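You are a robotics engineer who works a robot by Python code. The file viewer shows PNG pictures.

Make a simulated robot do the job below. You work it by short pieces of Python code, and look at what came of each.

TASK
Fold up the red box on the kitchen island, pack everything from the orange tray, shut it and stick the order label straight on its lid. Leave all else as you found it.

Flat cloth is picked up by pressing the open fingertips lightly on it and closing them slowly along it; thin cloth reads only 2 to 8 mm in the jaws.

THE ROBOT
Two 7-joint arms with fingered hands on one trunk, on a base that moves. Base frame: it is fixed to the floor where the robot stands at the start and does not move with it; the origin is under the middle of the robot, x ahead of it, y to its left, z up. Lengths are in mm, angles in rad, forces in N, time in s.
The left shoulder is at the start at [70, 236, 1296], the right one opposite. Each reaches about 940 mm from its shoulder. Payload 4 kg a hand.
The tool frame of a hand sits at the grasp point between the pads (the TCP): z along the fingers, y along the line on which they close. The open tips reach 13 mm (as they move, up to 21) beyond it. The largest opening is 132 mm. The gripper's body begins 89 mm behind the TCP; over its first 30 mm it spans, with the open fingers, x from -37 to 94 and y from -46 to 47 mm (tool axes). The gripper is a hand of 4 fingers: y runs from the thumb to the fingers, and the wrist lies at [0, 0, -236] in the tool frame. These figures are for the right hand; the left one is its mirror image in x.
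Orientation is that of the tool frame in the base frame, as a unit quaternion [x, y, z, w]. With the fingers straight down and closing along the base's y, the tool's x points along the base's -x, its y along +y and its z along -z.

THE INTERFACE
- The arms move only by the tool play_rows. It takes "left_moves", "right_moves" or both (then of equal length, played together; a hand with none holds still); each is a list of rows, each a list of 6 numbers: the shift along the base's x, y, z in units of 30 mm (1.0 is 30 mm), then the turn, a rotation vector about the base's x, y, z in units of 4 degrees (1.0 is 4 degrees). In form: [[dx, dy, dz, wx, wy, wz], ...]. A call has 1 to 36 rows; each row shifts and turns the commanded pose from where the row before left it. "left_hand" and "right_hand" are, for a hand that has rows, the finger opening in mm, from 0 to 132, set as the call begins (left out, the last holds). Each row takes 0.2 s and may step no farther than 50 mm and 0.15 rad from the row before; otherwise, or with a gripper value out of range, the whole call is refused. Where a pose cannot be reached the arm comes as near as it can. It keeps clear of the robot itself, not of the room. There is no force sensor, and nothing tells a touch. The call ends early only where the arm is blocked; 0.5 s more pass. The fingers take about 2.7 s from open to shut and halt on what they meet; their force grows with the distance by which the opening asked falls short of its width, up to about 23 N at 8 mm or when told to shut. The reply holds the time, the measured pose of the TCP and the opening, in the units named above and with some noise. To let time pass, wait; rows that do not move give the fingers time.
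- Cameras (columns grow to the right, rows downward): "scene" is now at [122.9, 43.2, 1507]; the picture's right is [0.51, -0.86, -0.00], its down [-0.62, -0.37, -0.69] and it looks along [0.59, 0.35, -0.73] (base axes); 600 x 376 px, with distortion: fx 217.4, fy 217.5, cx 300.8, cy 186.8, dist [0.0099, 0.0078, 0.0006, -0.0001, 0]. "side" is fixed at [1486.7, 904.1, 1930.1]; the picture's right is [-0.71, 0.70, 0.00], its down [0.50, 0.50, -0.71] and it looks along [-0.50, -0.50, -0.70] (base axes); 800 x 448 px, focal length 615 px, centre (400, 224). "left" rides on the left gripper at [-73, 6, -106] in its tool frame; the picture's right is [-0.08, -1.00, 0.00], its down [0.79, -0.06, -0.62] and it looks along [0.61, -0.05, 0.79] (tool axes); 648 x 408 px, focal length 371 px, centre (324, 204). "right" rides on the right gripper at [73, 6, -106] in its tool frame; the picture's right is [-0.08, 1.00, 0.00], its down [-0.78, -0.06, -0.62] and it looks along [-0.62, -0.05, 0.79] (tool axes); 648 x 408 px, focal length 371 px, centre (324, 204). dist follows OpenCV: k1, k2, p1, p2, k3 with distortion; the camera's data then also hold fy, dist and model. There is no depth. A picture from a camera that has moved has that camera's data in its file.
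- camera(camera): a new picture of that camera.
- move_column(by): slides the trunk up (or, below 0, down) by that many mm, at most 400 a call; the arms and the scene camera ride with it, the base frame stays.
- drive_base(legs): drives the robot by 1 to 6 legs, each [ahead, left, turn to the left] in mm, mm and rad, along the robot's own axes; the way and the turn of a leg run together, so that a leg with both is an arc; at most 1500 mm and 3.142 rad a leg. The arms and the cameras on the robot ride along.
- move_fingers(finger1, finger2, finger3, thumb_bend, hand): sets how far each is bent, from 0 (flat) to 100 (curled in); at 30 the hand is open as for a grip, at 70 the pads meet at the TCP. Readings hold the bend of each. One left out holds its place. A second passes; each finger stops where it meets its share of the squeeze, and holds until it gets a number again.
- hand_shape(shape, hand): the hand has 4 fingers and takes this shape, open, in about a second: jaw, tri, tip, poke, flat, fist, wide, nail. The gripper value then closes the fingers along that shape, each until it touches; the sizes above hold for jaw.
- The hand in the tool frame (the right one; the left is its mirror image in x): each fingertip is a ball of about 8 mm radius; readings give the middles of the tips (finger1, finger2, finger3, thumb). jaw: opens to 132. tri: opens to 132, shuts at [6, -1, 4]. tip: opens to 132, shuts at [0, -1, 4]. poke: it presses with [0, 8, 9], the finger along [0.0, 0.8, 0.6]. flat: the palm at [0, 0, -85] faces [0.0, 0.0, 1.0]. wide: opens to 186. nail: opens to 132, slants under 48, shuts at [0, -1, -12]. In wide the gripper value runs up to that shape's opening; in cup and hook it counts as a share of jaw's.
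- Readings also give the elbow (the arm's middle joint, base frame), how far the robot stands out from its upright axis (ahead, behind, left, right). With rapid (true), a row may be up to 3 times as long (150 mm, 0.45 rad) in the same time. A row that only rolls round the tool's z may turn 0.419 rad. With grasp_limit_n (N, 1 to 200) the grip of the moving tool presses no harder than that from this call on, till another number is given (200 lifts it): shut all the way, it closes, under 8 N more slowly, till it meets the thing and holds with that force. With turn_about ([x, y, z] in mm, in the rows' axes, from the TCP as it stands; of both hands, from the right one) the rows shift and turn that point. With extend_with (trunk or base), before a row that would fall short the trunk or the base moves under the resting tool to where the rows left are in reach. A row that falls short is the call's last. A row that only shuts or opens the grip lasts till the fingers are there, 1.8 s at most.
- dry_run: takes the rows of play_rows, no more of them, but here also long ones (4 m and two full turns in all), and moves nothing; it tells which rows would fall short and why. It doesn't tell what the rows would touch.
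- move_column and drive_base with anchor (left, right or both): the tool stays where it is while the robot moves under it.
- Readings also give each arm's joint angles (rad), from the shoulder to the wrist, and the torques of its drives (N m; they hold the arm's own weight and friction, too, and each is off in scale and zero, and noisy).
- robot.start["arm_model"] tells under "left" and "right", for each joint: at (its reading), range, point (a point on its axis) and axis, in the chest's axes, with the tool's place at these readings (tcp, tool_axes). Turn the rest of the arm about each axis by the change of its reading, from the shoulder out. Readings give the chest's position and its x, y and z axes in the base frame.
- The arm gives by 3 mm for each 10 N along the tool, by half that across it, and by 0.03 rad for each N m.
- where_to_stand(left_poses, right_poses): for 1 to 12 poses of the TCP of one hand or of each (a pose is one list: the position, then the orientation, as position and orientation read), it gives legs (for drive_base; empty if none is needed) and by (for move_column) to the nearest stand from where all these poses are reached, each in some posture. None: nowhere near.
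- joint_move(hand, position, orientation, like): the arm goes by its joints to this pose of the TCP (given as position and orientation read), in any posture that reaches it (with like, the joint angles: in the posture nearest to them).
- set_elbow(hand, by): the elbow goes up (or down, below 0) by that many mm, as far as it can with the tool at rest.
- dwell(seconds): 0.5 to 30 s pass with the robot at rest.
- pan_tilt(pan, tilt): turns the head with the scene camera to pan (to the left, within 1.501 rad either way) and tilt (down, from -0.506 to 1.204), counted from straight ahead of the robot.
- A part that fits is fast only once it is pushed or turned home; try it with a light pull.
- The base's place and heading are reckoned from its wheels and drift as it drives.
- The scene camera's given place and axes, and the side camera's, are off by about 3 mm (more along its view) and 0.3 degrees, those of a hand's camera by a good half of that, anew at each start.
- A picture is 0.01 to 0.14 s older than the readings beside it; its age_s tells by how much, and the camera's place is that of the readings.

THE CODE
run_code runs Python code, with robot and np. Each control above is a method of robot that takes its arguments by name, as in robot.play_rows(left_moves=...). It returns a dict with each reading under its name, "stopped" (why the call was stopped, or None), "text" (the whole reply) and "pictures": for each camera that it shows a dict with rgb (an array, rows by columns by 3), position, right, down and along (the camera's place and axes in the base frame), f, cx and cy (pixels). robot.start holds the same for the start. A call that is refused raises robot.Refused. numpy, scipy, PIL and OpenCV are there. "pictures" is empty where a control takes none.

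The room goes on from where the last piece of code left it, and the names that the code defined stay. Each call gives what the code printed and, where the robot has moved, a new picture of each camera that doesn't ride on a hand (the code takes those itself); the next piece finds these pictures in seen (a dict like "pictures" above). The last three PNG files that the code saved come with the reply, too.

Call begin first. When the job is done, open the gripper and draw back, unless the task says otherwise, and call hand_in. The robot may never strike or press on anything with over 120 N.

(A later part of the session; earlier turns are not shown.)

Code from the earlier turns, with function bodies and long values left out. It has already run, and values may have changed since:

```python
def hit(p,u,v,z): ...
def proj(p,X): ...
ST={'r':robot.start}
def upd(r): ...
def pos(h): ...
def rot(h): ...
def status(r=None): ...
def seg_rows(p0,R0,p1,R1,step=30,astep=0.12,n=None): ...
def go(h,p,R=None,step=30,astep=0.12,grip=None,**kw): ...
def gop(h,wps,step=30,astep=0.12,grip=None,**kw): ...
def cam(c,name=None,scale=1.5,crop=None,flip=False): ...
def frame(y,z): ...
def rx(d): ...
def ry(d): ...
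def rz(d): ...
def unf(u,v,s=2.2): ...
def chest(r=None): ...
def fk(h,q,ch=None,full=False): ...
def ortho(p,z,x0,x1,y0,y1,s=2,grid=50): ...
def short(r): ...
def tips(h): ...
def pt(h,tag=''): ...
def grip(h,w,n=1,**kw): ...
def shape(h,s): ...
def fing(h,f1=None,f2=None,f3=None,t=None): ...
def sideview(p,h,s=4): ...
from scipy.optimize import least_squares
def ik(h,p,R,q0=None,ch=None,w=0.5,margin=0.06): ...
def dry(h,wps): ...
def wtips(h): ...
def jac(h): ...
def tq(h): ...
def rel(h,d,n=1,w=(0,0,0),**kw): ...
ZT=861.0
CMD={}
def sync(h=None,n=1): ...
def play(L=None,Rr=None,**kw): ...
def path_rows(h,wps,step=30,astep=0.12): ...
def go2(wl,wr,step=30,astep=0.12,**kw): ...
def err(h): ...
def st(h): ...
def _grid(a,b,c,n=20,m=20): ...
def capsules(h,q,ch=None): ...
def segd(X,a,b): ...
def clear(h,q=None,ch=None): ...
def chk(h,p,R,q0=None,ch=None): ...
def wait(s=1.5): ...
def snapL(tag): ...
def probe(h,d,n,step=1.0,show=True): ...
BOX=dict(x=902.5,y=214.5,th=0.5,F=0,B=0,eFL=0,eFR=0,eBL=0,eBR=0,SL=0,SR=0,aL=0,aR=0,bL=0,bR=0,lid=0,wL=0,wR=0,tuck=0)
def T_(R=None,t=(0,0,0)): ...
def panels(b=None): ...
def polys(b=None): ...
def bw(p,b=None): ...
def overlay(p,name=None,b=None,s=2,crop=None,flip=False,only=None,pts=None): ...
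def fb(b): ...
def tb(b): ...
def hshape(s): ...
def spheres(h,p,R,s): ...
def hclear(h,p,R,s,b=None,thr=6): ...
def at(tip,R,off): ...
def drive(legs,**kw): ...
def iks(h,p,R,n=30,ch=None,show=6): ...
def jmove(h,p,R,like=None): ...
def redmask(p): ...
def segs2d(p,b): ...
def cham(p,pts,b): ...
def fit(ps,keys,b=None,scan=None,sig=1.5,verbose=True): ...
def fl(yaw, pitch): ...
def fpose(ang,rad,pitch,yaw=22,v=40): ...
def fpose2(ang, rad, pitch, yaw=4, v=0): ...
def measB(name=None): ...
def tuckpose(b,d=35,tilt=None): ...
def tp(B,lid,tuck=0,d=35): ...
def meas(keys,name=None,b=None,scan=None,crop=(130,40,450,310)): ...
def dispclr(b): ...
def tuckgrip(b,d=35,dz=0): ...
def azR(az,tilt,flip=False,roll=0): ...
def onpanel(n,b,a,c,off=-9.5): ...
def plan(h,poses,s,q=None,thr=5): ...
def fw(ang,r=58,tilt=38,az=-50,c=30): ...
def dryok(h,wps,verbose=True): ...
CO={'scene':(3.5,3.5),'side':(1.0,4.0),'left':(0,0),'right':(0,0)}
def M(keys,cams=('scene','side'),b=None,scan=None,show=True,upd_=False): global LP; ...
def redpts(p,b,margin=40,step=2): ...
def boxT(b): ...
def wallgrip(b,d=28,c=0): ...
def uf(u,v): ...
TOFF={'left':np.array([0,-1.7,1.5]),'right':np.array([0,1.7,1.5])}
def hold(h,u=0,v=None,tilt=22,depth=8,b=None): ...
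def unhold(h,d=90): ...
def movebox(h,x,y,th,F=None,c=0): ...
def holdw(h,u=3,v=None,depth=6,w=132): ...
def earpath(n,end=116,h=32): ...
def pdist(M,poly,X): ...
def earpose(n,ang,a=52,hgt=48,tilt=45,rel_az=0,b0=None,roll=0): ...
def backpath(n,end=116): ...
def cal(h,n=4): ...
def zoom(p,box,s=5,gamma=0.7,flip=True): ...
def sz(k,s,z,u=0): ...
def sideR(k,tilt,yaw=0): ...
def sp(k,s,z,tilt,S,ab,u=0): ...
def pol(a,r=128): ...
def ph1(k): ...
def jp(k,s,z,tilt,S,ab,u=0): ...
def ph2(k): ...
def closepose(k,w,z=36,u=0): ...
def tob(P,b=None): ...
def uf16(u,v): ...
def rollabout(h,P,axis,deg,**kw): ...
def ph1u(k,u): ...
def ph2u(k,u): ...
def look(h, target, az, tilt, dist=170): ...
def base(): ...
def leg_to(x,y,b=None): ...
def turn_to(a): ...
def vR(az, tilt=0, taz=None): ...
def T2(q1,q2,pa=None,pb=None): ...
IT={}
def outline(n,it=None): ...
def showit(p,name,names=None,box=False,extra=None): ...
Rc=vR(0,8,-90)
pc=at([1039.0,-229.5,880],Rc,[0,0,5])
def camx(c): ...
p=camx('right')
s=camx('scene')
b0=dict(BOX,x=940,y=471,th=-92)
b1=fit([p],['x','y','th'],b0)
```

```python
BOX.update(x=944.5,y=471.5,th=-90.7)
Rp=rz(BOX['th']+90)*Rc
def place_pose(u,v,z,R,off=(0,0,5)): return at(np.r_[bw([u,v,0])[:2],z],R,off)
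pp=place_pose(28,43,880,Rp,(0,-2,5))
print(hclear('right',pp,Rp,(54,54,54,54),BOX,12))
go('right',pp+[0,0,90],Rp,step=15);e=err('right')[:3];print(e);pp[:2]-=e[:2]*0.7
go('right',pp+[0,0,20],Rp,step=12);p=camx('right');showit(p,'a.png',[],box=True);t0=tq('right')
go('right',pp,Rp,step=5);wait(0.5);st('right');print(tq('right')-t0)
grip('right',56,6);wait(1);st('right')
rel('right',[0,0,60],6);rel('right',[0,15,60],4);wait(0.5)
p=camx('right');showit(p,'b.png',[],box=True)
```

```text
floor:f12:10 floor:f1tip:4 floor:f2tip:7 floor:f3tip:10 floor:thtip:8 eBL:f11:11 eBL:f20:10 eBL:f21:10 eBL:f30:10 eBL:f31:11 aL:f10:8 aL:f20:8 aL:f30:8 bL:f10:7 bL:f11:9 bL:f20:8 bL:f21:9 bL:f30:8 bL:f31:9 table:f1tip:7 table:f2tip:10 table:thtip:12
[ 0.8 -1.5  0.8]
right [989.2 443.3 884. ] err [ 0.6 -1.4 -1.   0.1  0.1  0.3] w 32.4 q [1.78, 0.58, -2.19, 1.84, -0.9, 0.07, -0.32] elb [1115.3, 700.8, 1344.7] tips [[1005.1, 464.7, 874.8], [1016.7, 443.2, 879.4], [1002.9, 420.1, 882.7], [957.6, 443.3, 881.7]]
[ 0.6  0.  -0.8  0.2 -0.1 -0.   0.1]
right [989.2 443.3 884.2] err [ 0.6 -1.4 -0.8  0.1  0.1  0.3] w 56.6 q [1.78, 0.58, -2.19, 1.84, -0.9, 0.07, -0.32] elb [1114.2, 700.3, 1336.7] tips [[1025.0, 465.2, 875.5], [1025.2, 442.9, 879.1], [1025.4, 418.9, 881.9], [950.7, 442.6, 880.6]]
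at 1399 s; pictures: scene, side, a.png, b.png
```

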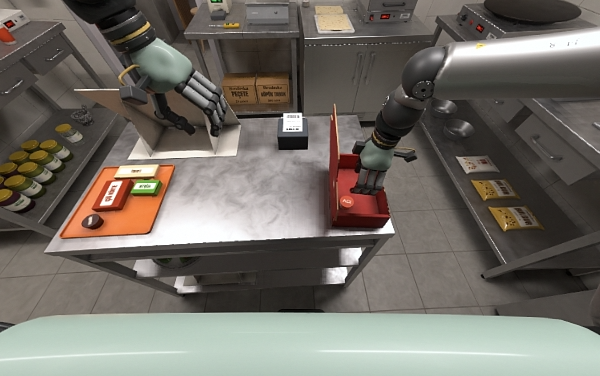

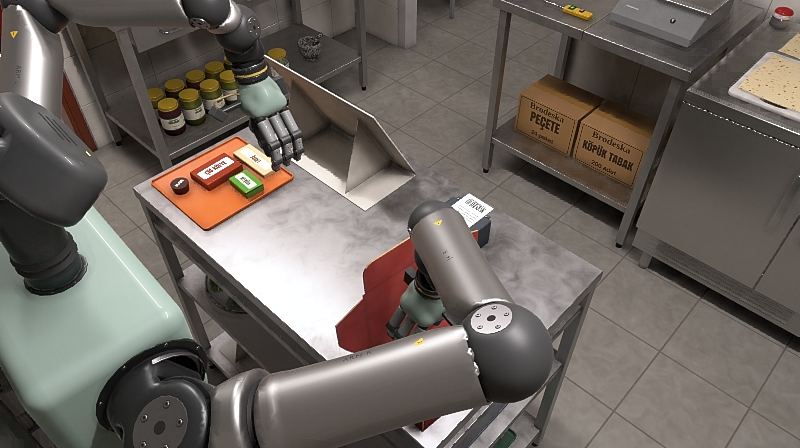

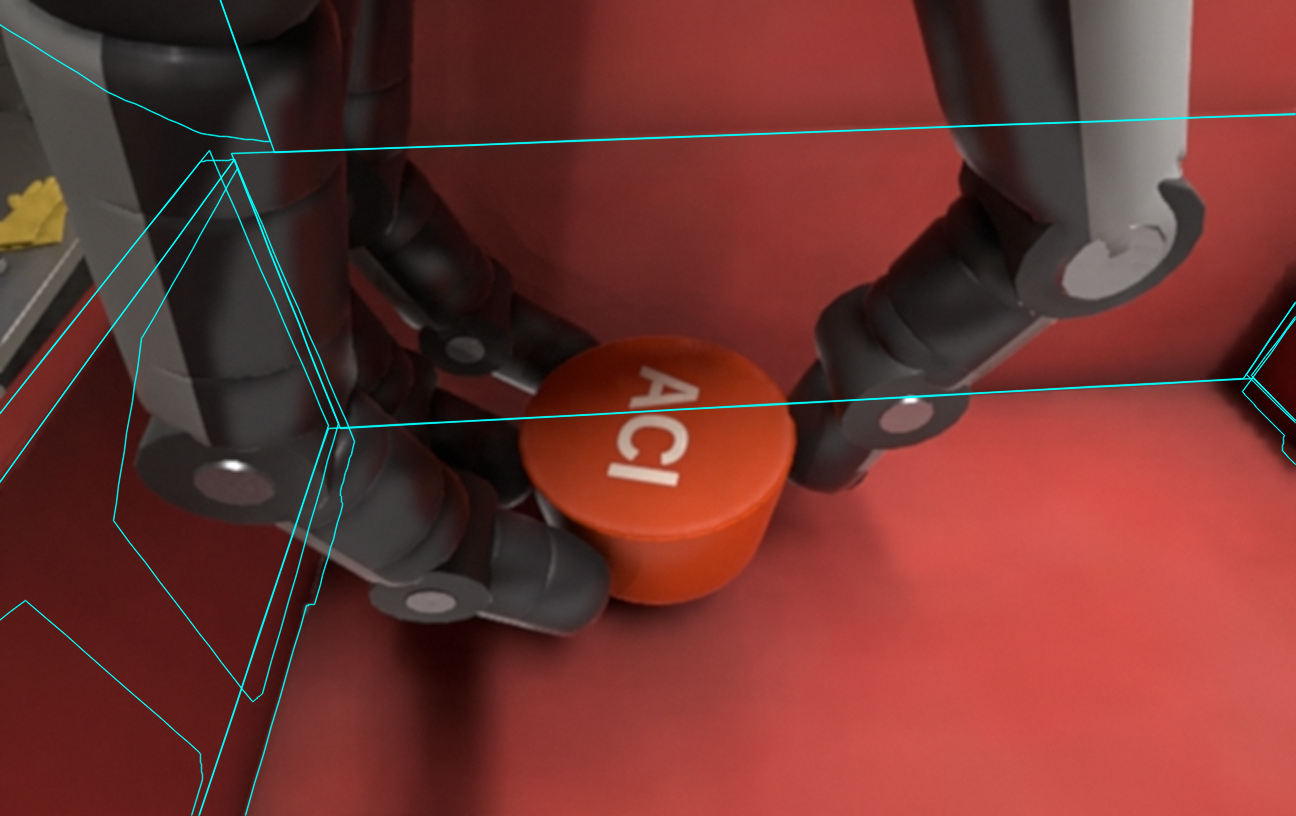

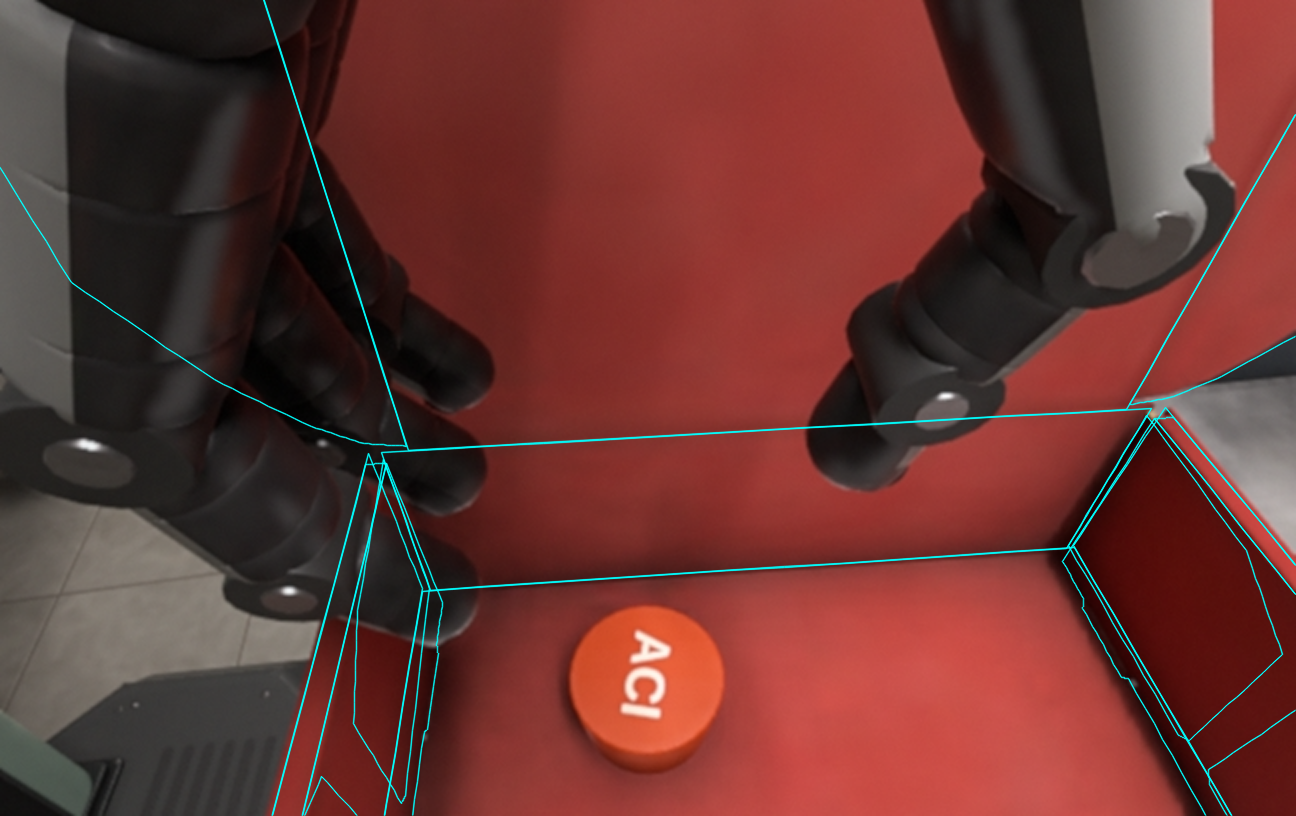

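```python
print('aci in box',tob(hit(p,*uf(647,680),889)))
def totray():
    b=base();go('right',np.r_[CMD['right'][0][0],b[1]+190,1220],Rc,step=25);drive([leg_to(1500,-445)])
def tobox():
    b=base();go('right',[1020,b[1]+190,1222],None,step=22);drive([leg_to(1490,330)])
totray()
Rn=vR(-90,8,180);pn=at(np.r_[IT['nar']['c'][:2],880],Rn,[0,0,5])
chk('right',pn,Rn)
go('right',pn+[0,0,130],Rn,step=25,grip=66);go('right',pn+[0,0,50],Rn,step=20);wait(1);st('right')
p=camx('right');showit(p,'a.png',['nar','red','green','lavas'])
```

```text
aci in box [27.4 44.3 28. ]
drive None [1491.5, -431.3, -3.124] [575.0, 288.0, 547.0, 509.0]
right [1070.9 -338.8  885. ] e 0.0 0.0 q [1.73, 0.39, -2.12, 2.12, -1.09, -0.25, 1.67] elb [1087.1  -93.6 1332.3] clear sign/table (321, 85)
right [1072.8 -339.2  936. ] err [ 1.9 -0.4  1.   0.4  0.   0.2] w 65.1 q [1.9, 0.4, -2.11, 2.21, -1.09, -0.13, 1.74] elb [1099.8, -96.8, 1383.8] tips [[1094.6, -380.3, 927.5], [1072.3, -379.7, 931.1], [1049.6, -380.9, 933.4], [1071.8, -297.6, 931.7]]
at 1412 s; pictures: scene, side, a.png
```

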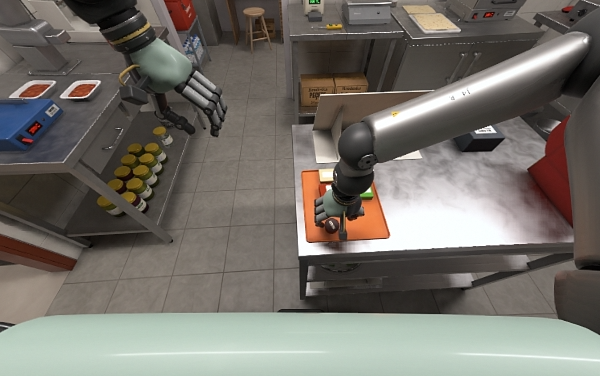

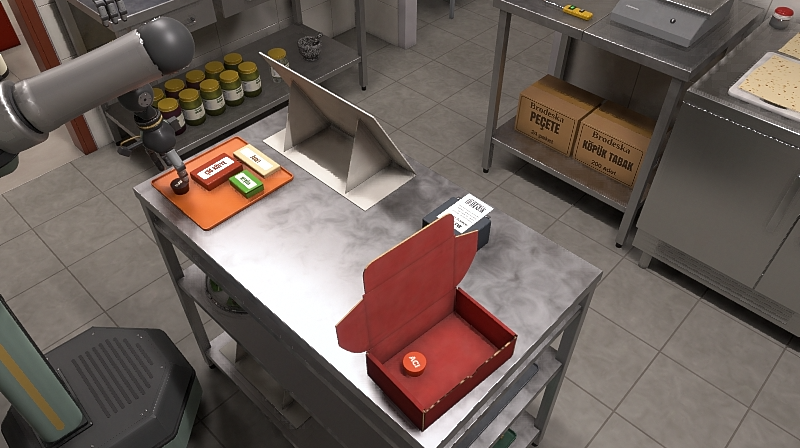

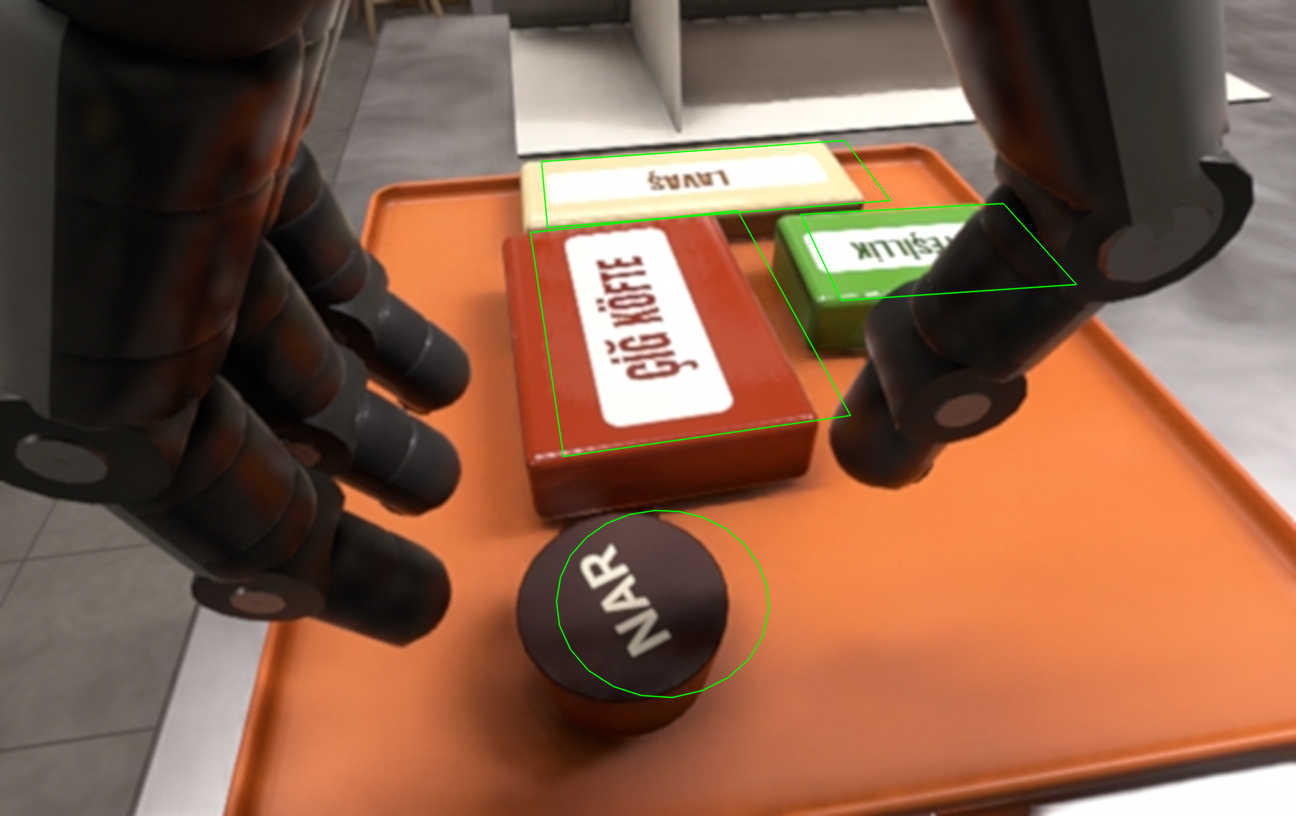

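```python
c=hit(p,*uf(622,606),889);print(c,c-IT['nar']['c'])
pn=at(np.r_[c[:2],880],Rn,[0,-1,5])-np.r_[err('right')[:2],0]*0.7
go('right',pn+[0,0,40],Rn,step=10);go('right',pn,Rn,step=10);wait(0.5);st('right')
grip('right',0,8,grasp_limit_n=10);wait(1.5);pt('right');zg=pos('right')[2]
rel('right',[0,0,40],5);wait(0.5);p=camx('right');showit(p,'a.png',[]);st('right')
assert 25<ST['r']['right_grip_width']<42
go('right',[1030,base()[1]+170,1100],Rc,step=20,astep=0.1)
tobox()
go('right',[975,515,1030],Rc,step=22);wait(0.7)
p=camx('right');s=camx('scene');b2=fit([s],['x','y','th'],BOX)
showit(p,'b.png',[],box=True)
```

```text
[1072.3 -347.8  889. ] [ 2.1 -9.  -0. ]
right [1073.1 -349.4  885.8] err [ 1.4 -0.9  0.8  0.4  0.   0.2] w 65.1 q [1.78, 0.34, -2.16, 2.12, -1.05, -0.23, 1.71] elb [1083.9, -113.6, 1346.2] tips [[1094.9, -390.5, 877.3], [1072.6, -389.9, 880.9], [1049.9, -391.1, 883.2], [1072.1, -307.8, 881.5]]
 jaw 33.5 [64.0, 58.0, 67.0, 57.0] [[23.3, 18.0, 5.2], [0.7, 26.6, 5.9], [-23.0, 13.1, 4.5], [-0.7, -30.6, 3.5]]
right [1073.1 -347.6  926. ] err [ 1.4  0.9  1.   0.4 -0.1  0.2] w 33.4 q [1.87, 0.37, -2.11, 2.18, -1.09, -0.15, 1.76] elb [1091.4, -100.7, 1378.2] tips [[1095.5, -365.5, 917.5], [1073.1, -374.2, 919.9], [1049.7, -360.8, 924.6], [1071.8, -317.0, 922.8]]
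drive None [1488.8, 313.3, -3.115] [539.0, 288.0, 547.0, 523.0]
{'x': 958.6, 'y': 467.4, 'th': -91.0} inl 0.81
at 1434 s; pictures: scene, side, a.png, b.png
```

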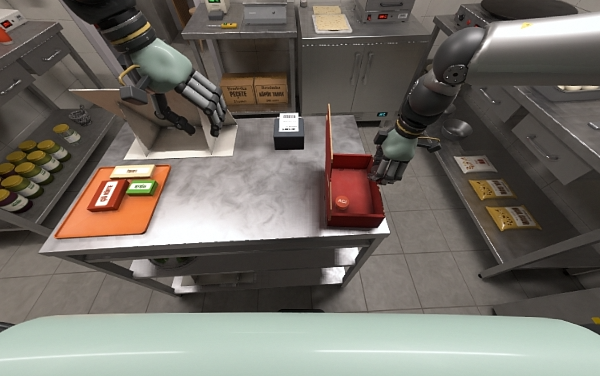

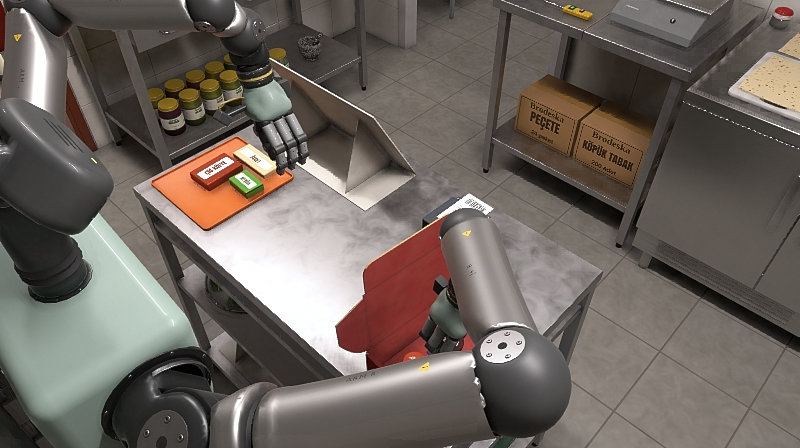

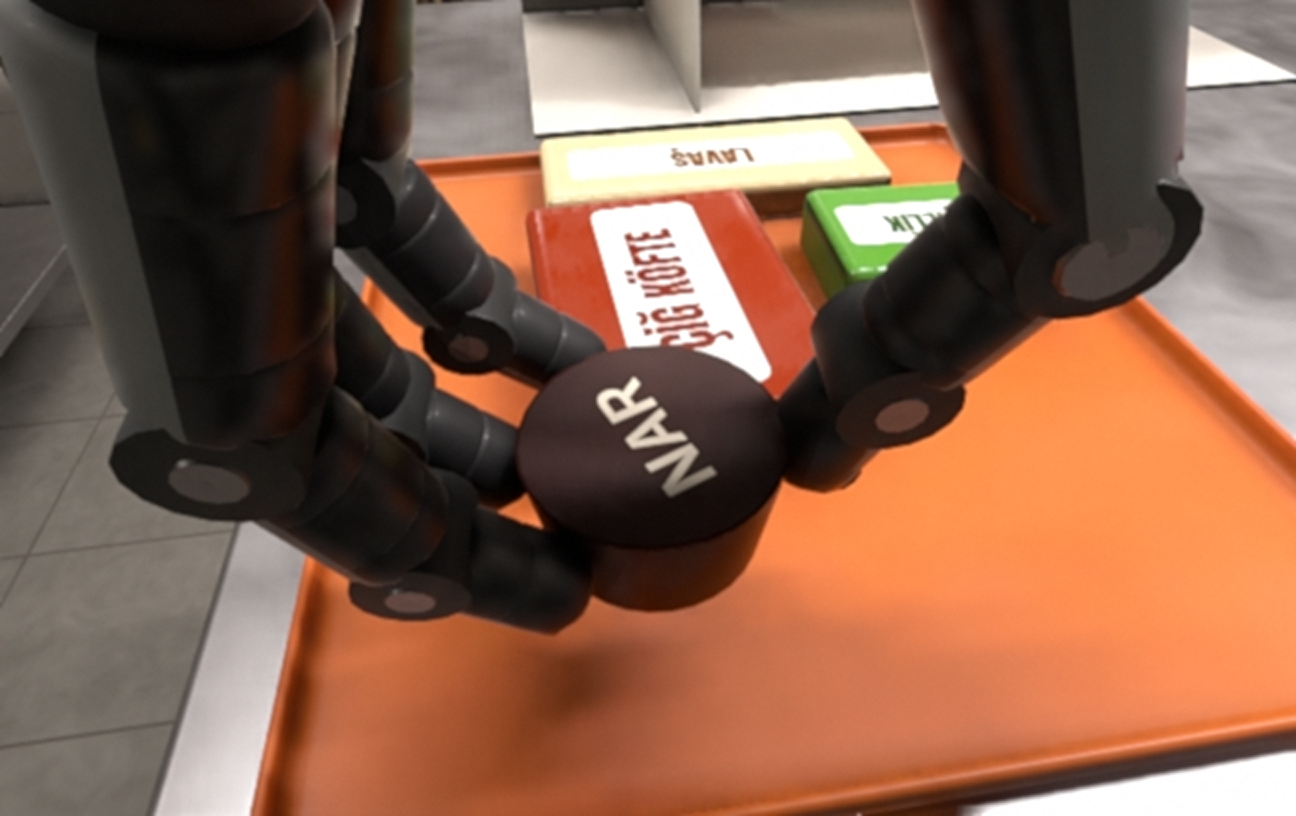

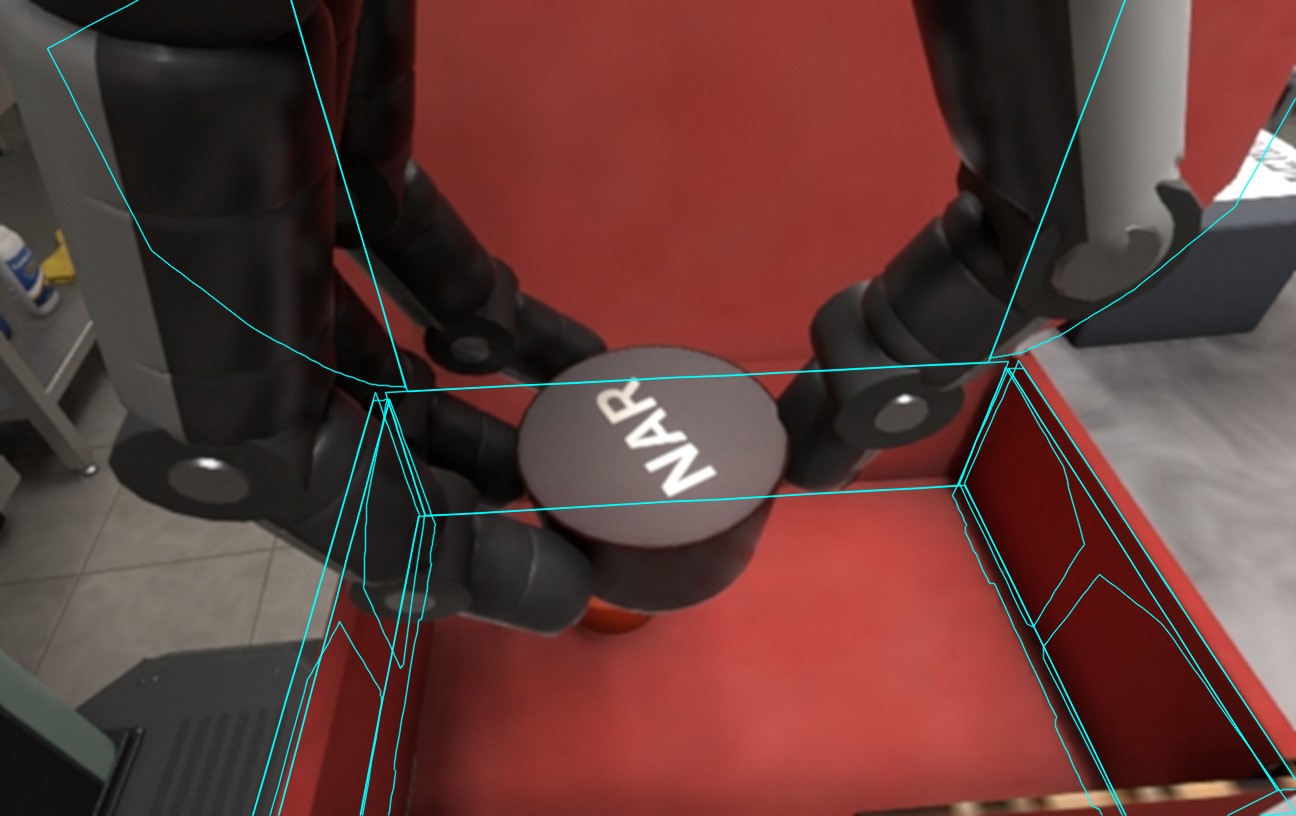

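```python
def rimfit(p,L=(),Rr=(),F=(),B=(),Bh=(),b=None):
    b=dict(b or BOX)
    obs=[(hit(p,*uf(*q),ZT+75.5),1,124.3) for q in L]+[(hit(p,*uf(*q),ZT+75.5),1,-124.3) for q in Rr]+[(hit(p,*uf(*q),ZT+74.5),0,-80.0) for q in F]+[(hit(p,*uf(*q),ZT+3.5),0,78.3) for q in B]+[(hit(p,*uf(*q),ZT+73.5),0,80.8) for q in Bh]
    def f(x):
        t=np.radians(x[2]);A=np.array([[np.cos(t),np.sin(t)],[-np.sin(t),np.cos(t)]]);return np.r_[[(A@(X[:2]-x[:2]))[k]-val for X,k,val in obs],0.02*(x[:2]-[b['x'],b['y']]),0.5*(x[2]-b['th'])]
    r=least_squares(f,[b['x'],b['y'],b['th']]);b.update(x=round(r.x[0],1),y=round(r.x[1],1),th=round(r.x[2],2));print(r.x,r.fun[:-3]);return b
b=rimfit(p,L=[(251,816),(325,605)],Rr=[(1030,350),(1296,735)],F=[(1000,806),(1280,768)],Bh=[(800,358)])
BOX.update(b);showit(p,'b.png',[],box=True)
```

```text
[939.7 461.9 -91.5] [ 3.2  0.4 -0.6 -3.  -3.2  1.4  1.8]
at 1434 s; pictures: b.png
```

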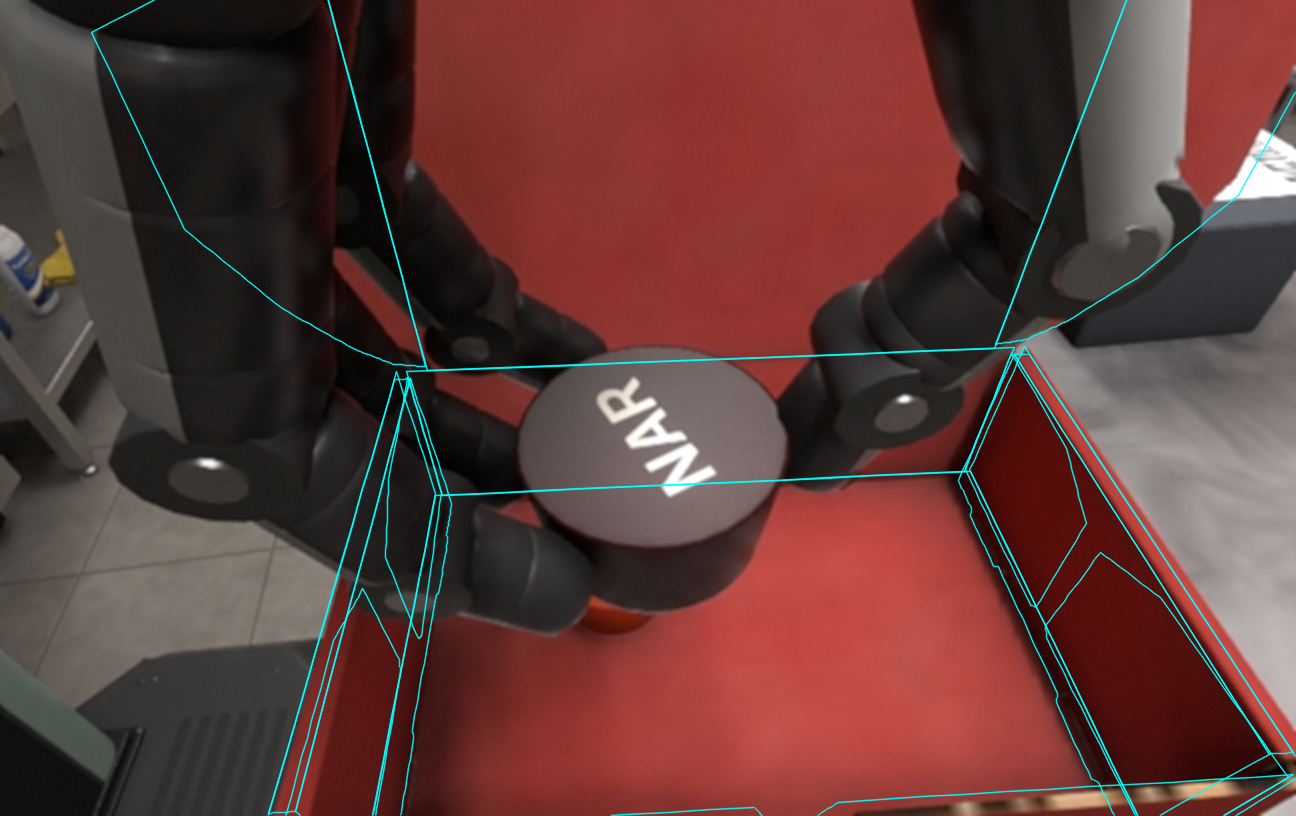

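```python
BOX.update(x=940,y=462.5,th=-90.6)
Rp=rz(BOX['th']+90)*Rc
pp=place_pose(-27,43,880,Rp,(0,-1,5))
print(hclear('right',pp,Rp,(54,54,54,54),BOX,9))
go('right',pp+[0,0,90],Rp,step=15);e=err('right')[:3];print(e);pp[:2]-=e[:2]*0.7
go('right',pp+[0,0,35],Rp,step=12);p=camx('right');showit(p,'a.png',[],box=True);t0=tq('right')
go('right',pp+[0,0,1],Rp,step=6);wait(0.5);st('right');print(tq('right')-t0)
grip('right',56,6);wait(1)
rel('right',[0,0,60],6);rel('right',[0,15,70],4);wait(0.5)
p=camx('right');showit(p,'b.png',[],box=True)
```

```text
floor:f1tip:4 floor:f2tip:7 floor:thtip:8 aL:f20:9 aL:f30:9 bL:f10:8 bL:f20:9 bL:f30:9 table:f1tip:7
[ 0.2 -1.3  0.4]
right [983.8 490.4 885.4] err [-0.3 -0.3 -0.6 -0.1  0.1 -0.1] w 33.2 q [1.78, 0.69, -2.19, 1.85, -0.93, 0.07, -0.4] elb [1127.8, 738.8, 1335.4] tips [[1002.1, 512.5, 876.9], [1010.8, 489.1, 880.6], [996.7, 467.0, 883.7], [953.2, 489.6, 882.1]]
[ 0.2  0.2  0.3  0.2 -0.1  0.2  0.1]
at 1446 s; pictures: scene, side, a.png, b.png
```

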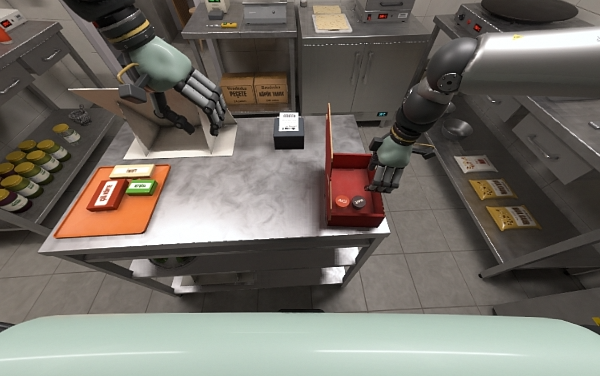

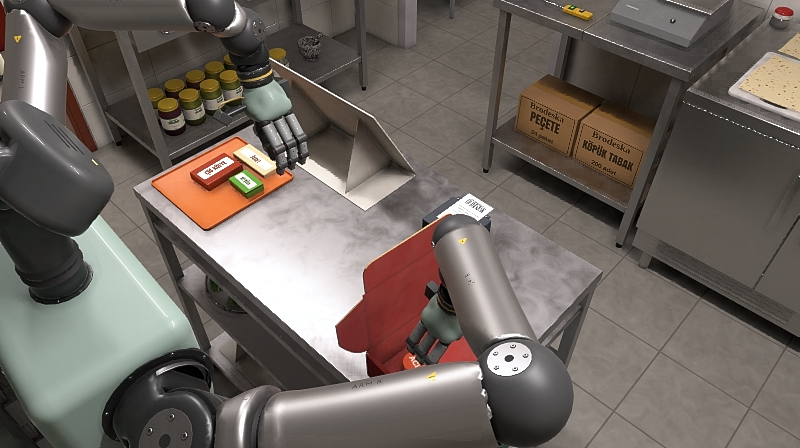

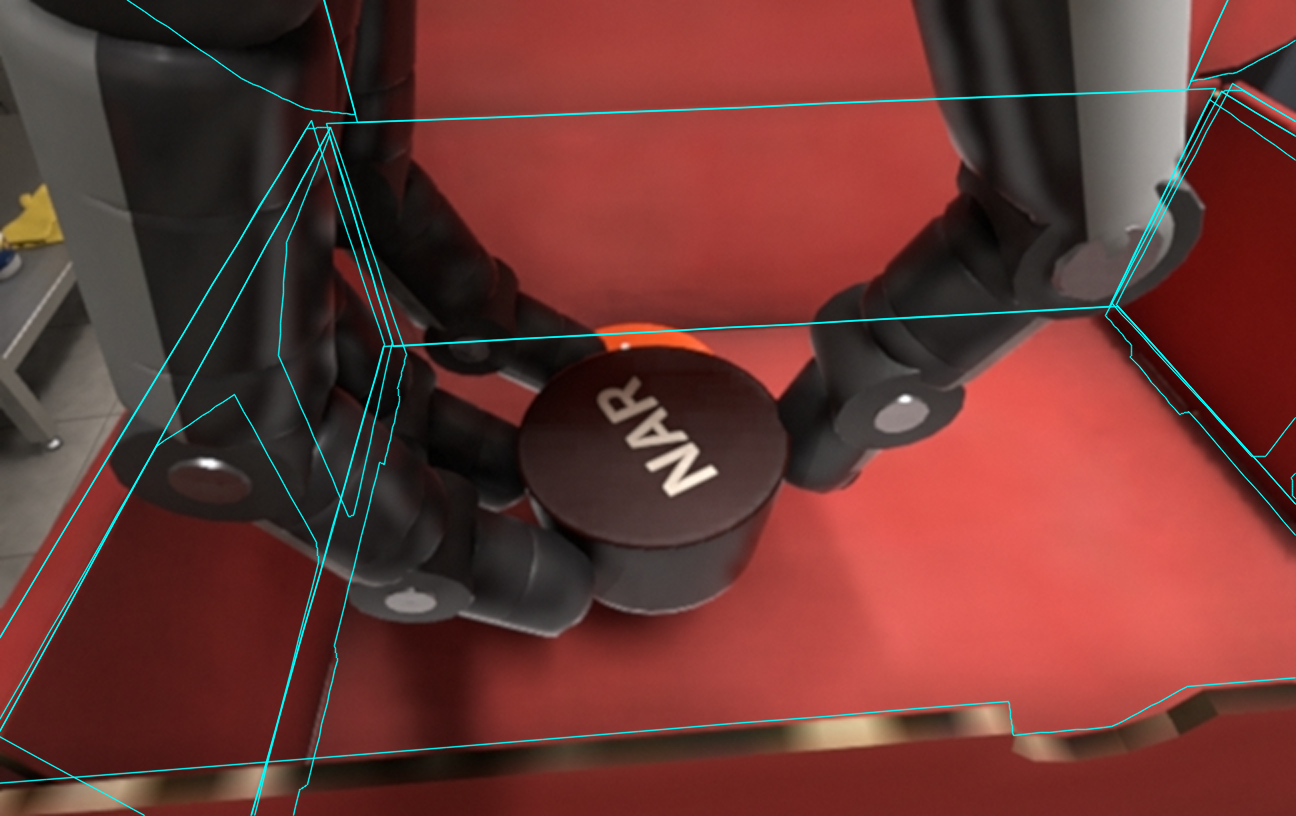

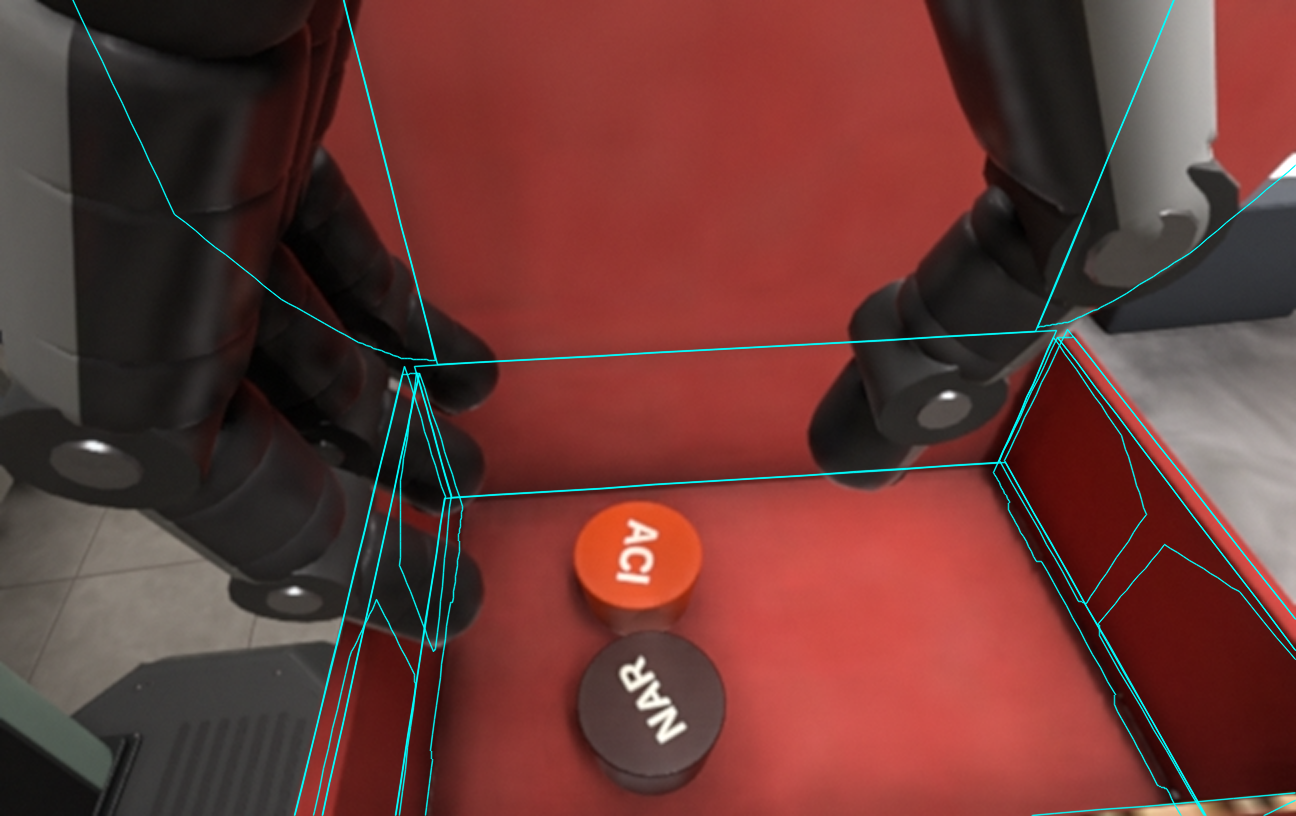

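```python
print('cups',tob(hit(p,*uf(638,555),889)),tob(hit(p,*uf(651,703),889)))
totray()
Rr_=vR(-90+6.7)
go('right',[1030,-345,1060],Rr_,step=25,grip=110);go('right',[1020,-335,985],Rr_,step=20);wait(1);st('right')
p=camx('right');showit(p,'a.png',['red','green','lavas'])
```

```text
cups [26.4 43.5 28. ] [-27.8  43.2  28. ]
drive None [1490.0, -430.0, -3.115] [575.0, 288.0, 548.0, 508.0]
right [1020.8 -335.3  985.6] err [ 0.8 -0.3  0.6  0.1  0.  -0. ] w 110.9 q [1.97, 0.42, -2.06, 1.97, -1.14, 0.21, 1.41] elb [1107.6, -82.9, 1408.3] tips [[1050.5, -394.1, 979.4], [1028.3, -397.8, 980.7], [1005.4, -400.8, 979.1], [1013.2, -271.1, 981.0]]
at 1460 s; pictures: scene, side, a.png
```

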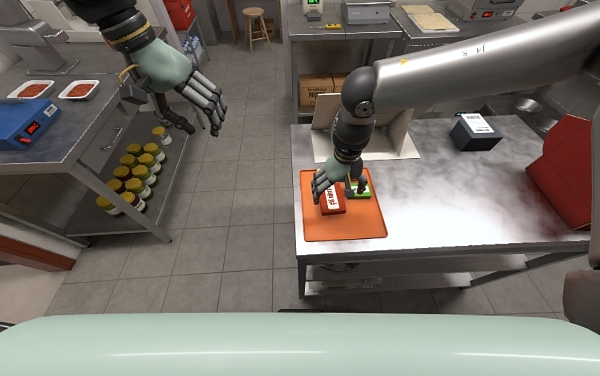

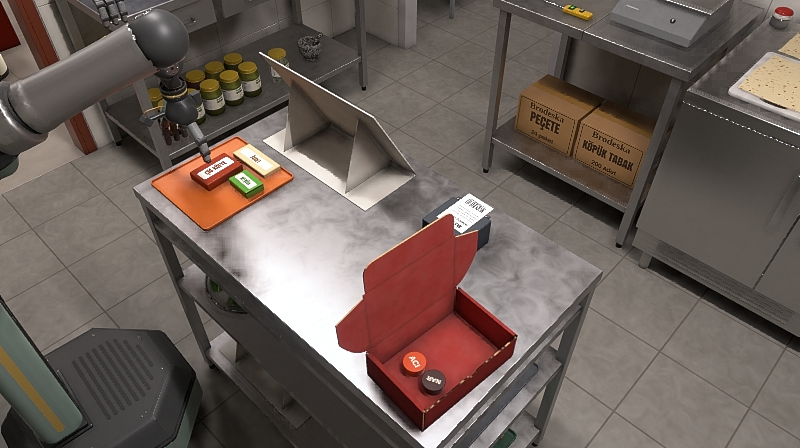

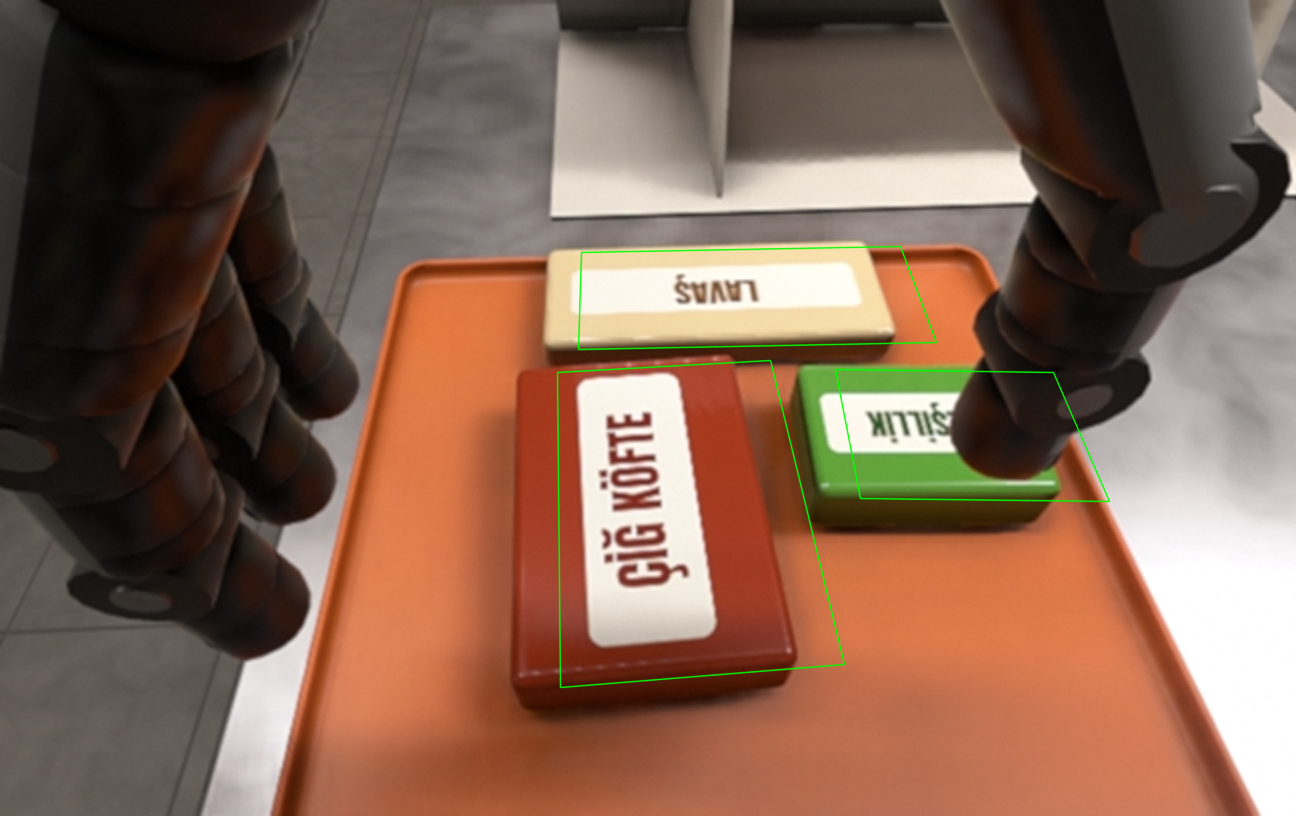

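```python
def remeas(n,p,qs,z=None):
    # qs: far-left, far-right, near-right, near-left for a camera looking toward -x
    z=IT[n]['c'][2] if z is None else z
    X=np.array([hit(p,*uf(*q),z) for q in qs]);dy=(X[1]-X[0]+X[2]-X[3])/2;dx=(X[3]-X[0]+X[2]-X[1])/2;lx,ly=np.linalg.norm(dx),np.linalg.norm(dy)
    ang=(np.degrees(np.arctan2(dx[1],dx[0]))*lx+(np.degrees(np.arctan2(dy[1],dy[0]))-90)*ly)/(lx+ly)
    print(n,'shift',X.mean(0)-IT[n]['c'],round(lx,1),round(ly,1),round(ang,1));IT[n].update(c=X.mean(0),ang=ang)
remeas('red',p,[(516,369),(733,355),(798,659),(511,683)])
remeas('lavas',p,[(547,249),(864,240),(896,337),(544,346)])
remeas('green',p,[(797,364),(1012,366),(1060,493),(815,491)])
it=IT['red'];Rr_=vR(-90+it['ang']);OFFR=19
pg=at(np.r_[it['c'][:2],879]+rz(it['ang']).apply([OFFR,0,0]),Rr_,[0,0,5])
go('right',pg+[0,0,45],Rr_,step=15,grip=94);e=err('right')[:3];pg[:2]-=0.7*e[:2];go('right',pg+[0,0,22],Rr_,step=10);wait(0.5);st('right')
p=camx('right');showit(p,'a.png',['red','green','lavas']);print(outline('green')[:4])
```

```text
red shift [ -1.4 -13.9   0. ] 111.9 78.3 7.3
lavas shift [ -2.5 -15.1   0. ] 58.2 138.7 4.7
green shift [ -2.5 -14.4   0. ] 54.1 78.4 1.5
right [ 989.  -341.1  908. ] err [ 0.3 -0.6  2.   0.2 -0.2 -0.2] w 94.0 q [1.81, 0.34, -2.14, 1.77, -1.05, 0.13, 1.3] elb [1090.0, -108.9, 1359.1] tips [[1018.2, -392.6, 901.9], [996.1, -394.4, 902.6], [973.1, -398.5, 902.0], [981.8, -285.0, 904.5]]
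[[ 962.3 -207.5  889.1]
 [ 964.4 -286.3  889.1]
 [ 910.1 -287.7  889.1]
 [ 908.1 -208.9  889.1]]
at 1463 s; pictures: scene, side, a.png
```

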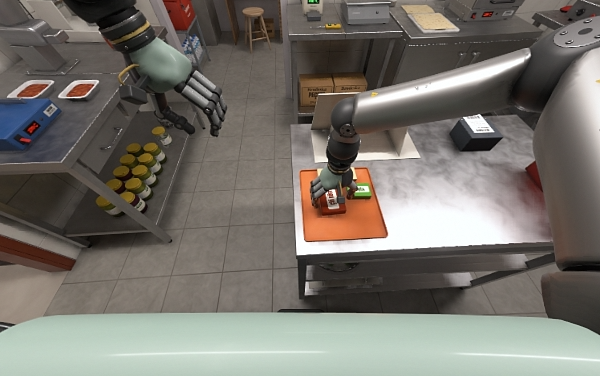

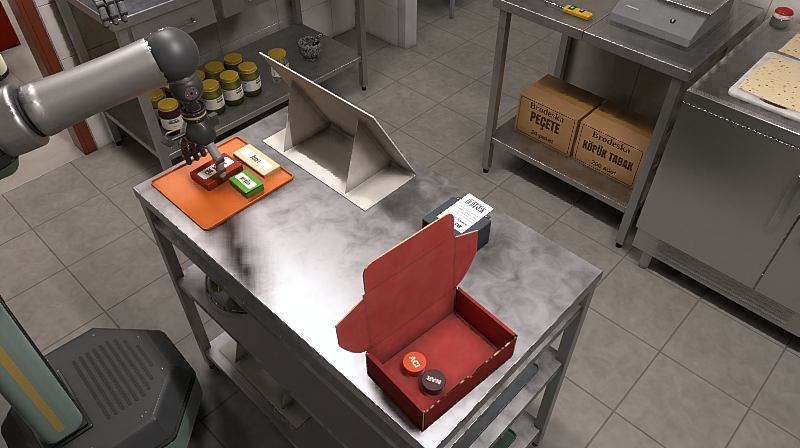

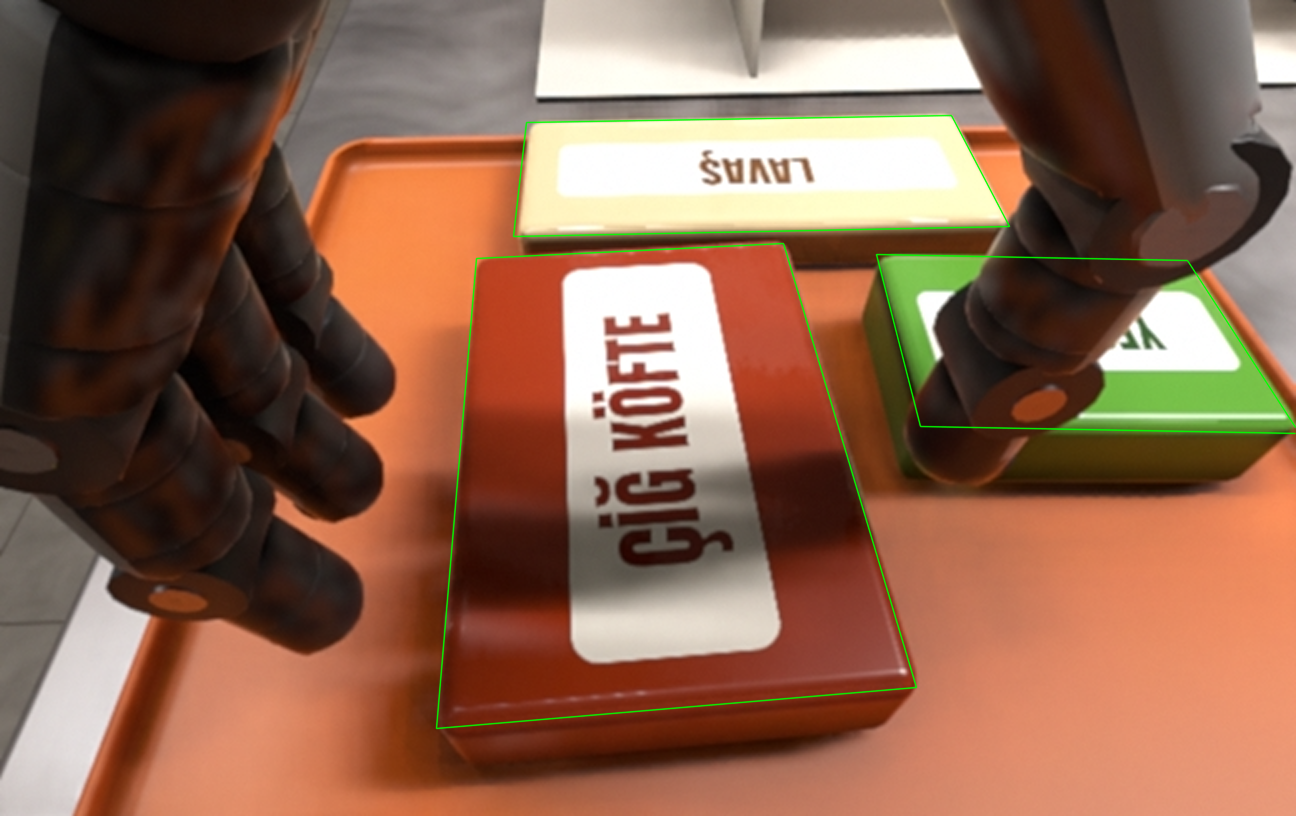

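```python
pg=pg+rz(it['ang']).apply([-2,0,0])-[0,0,1.5]
go('right',pg,Rr_,step=8);wait(0.5);st('right')
grip('right',0,8,grasp_limit_n=16);wait(1.5);pt('right');zg=pos('right')[2];print(zg)
rel('right',[0,0,40],6);wait(1);p=camx('right');st('right')
showit(p,'a.png',[]);cam('side','b.png',5,crop=(150,110,310,230))
```

```text
right [ 986.9 -339.7  883.9] err [ 0.2  1.1  1.4  0.2 -0.2 -0.2] w 94.0 q [1.76, 0.33, -2.16, 1.74, -1.03, 0.1, 1.28] elb [1082.8, -112.4, 1340.7] tips [[1016.1, -391.2, 877.8], [994.0, -393.0, 878.5], [971.0, -397.1, 877.9], [979.7, -283.6, 880.4]]
 jaw 74.0 [48.0, 48.0, 48.0, 47.0] [[22.8, 44.0, 4.8], [-0.1, 44.0, 5.3], [-22.9, 44.1, 4.9], [-0.3, -49.0, 3.8]]
884.4
right [ 986.  -339.8  924. ] err [-0.7  1.   1.5  0.2 -0.1 -0. ] w 74.0 q [1.85, 0.35, -2.14, 1.79, -1.06, 0.16, 1.3] elb [1091.3, -105.9, 1365.7] tips [[1014.2, -380.5, 919.1], [991.5, -383.4, 918.5], [968.9, -386.4, 918.9], [979.5, -291.2, 920.4]]
at 1471 s; pictures: scene, side, a.png, b.png
```

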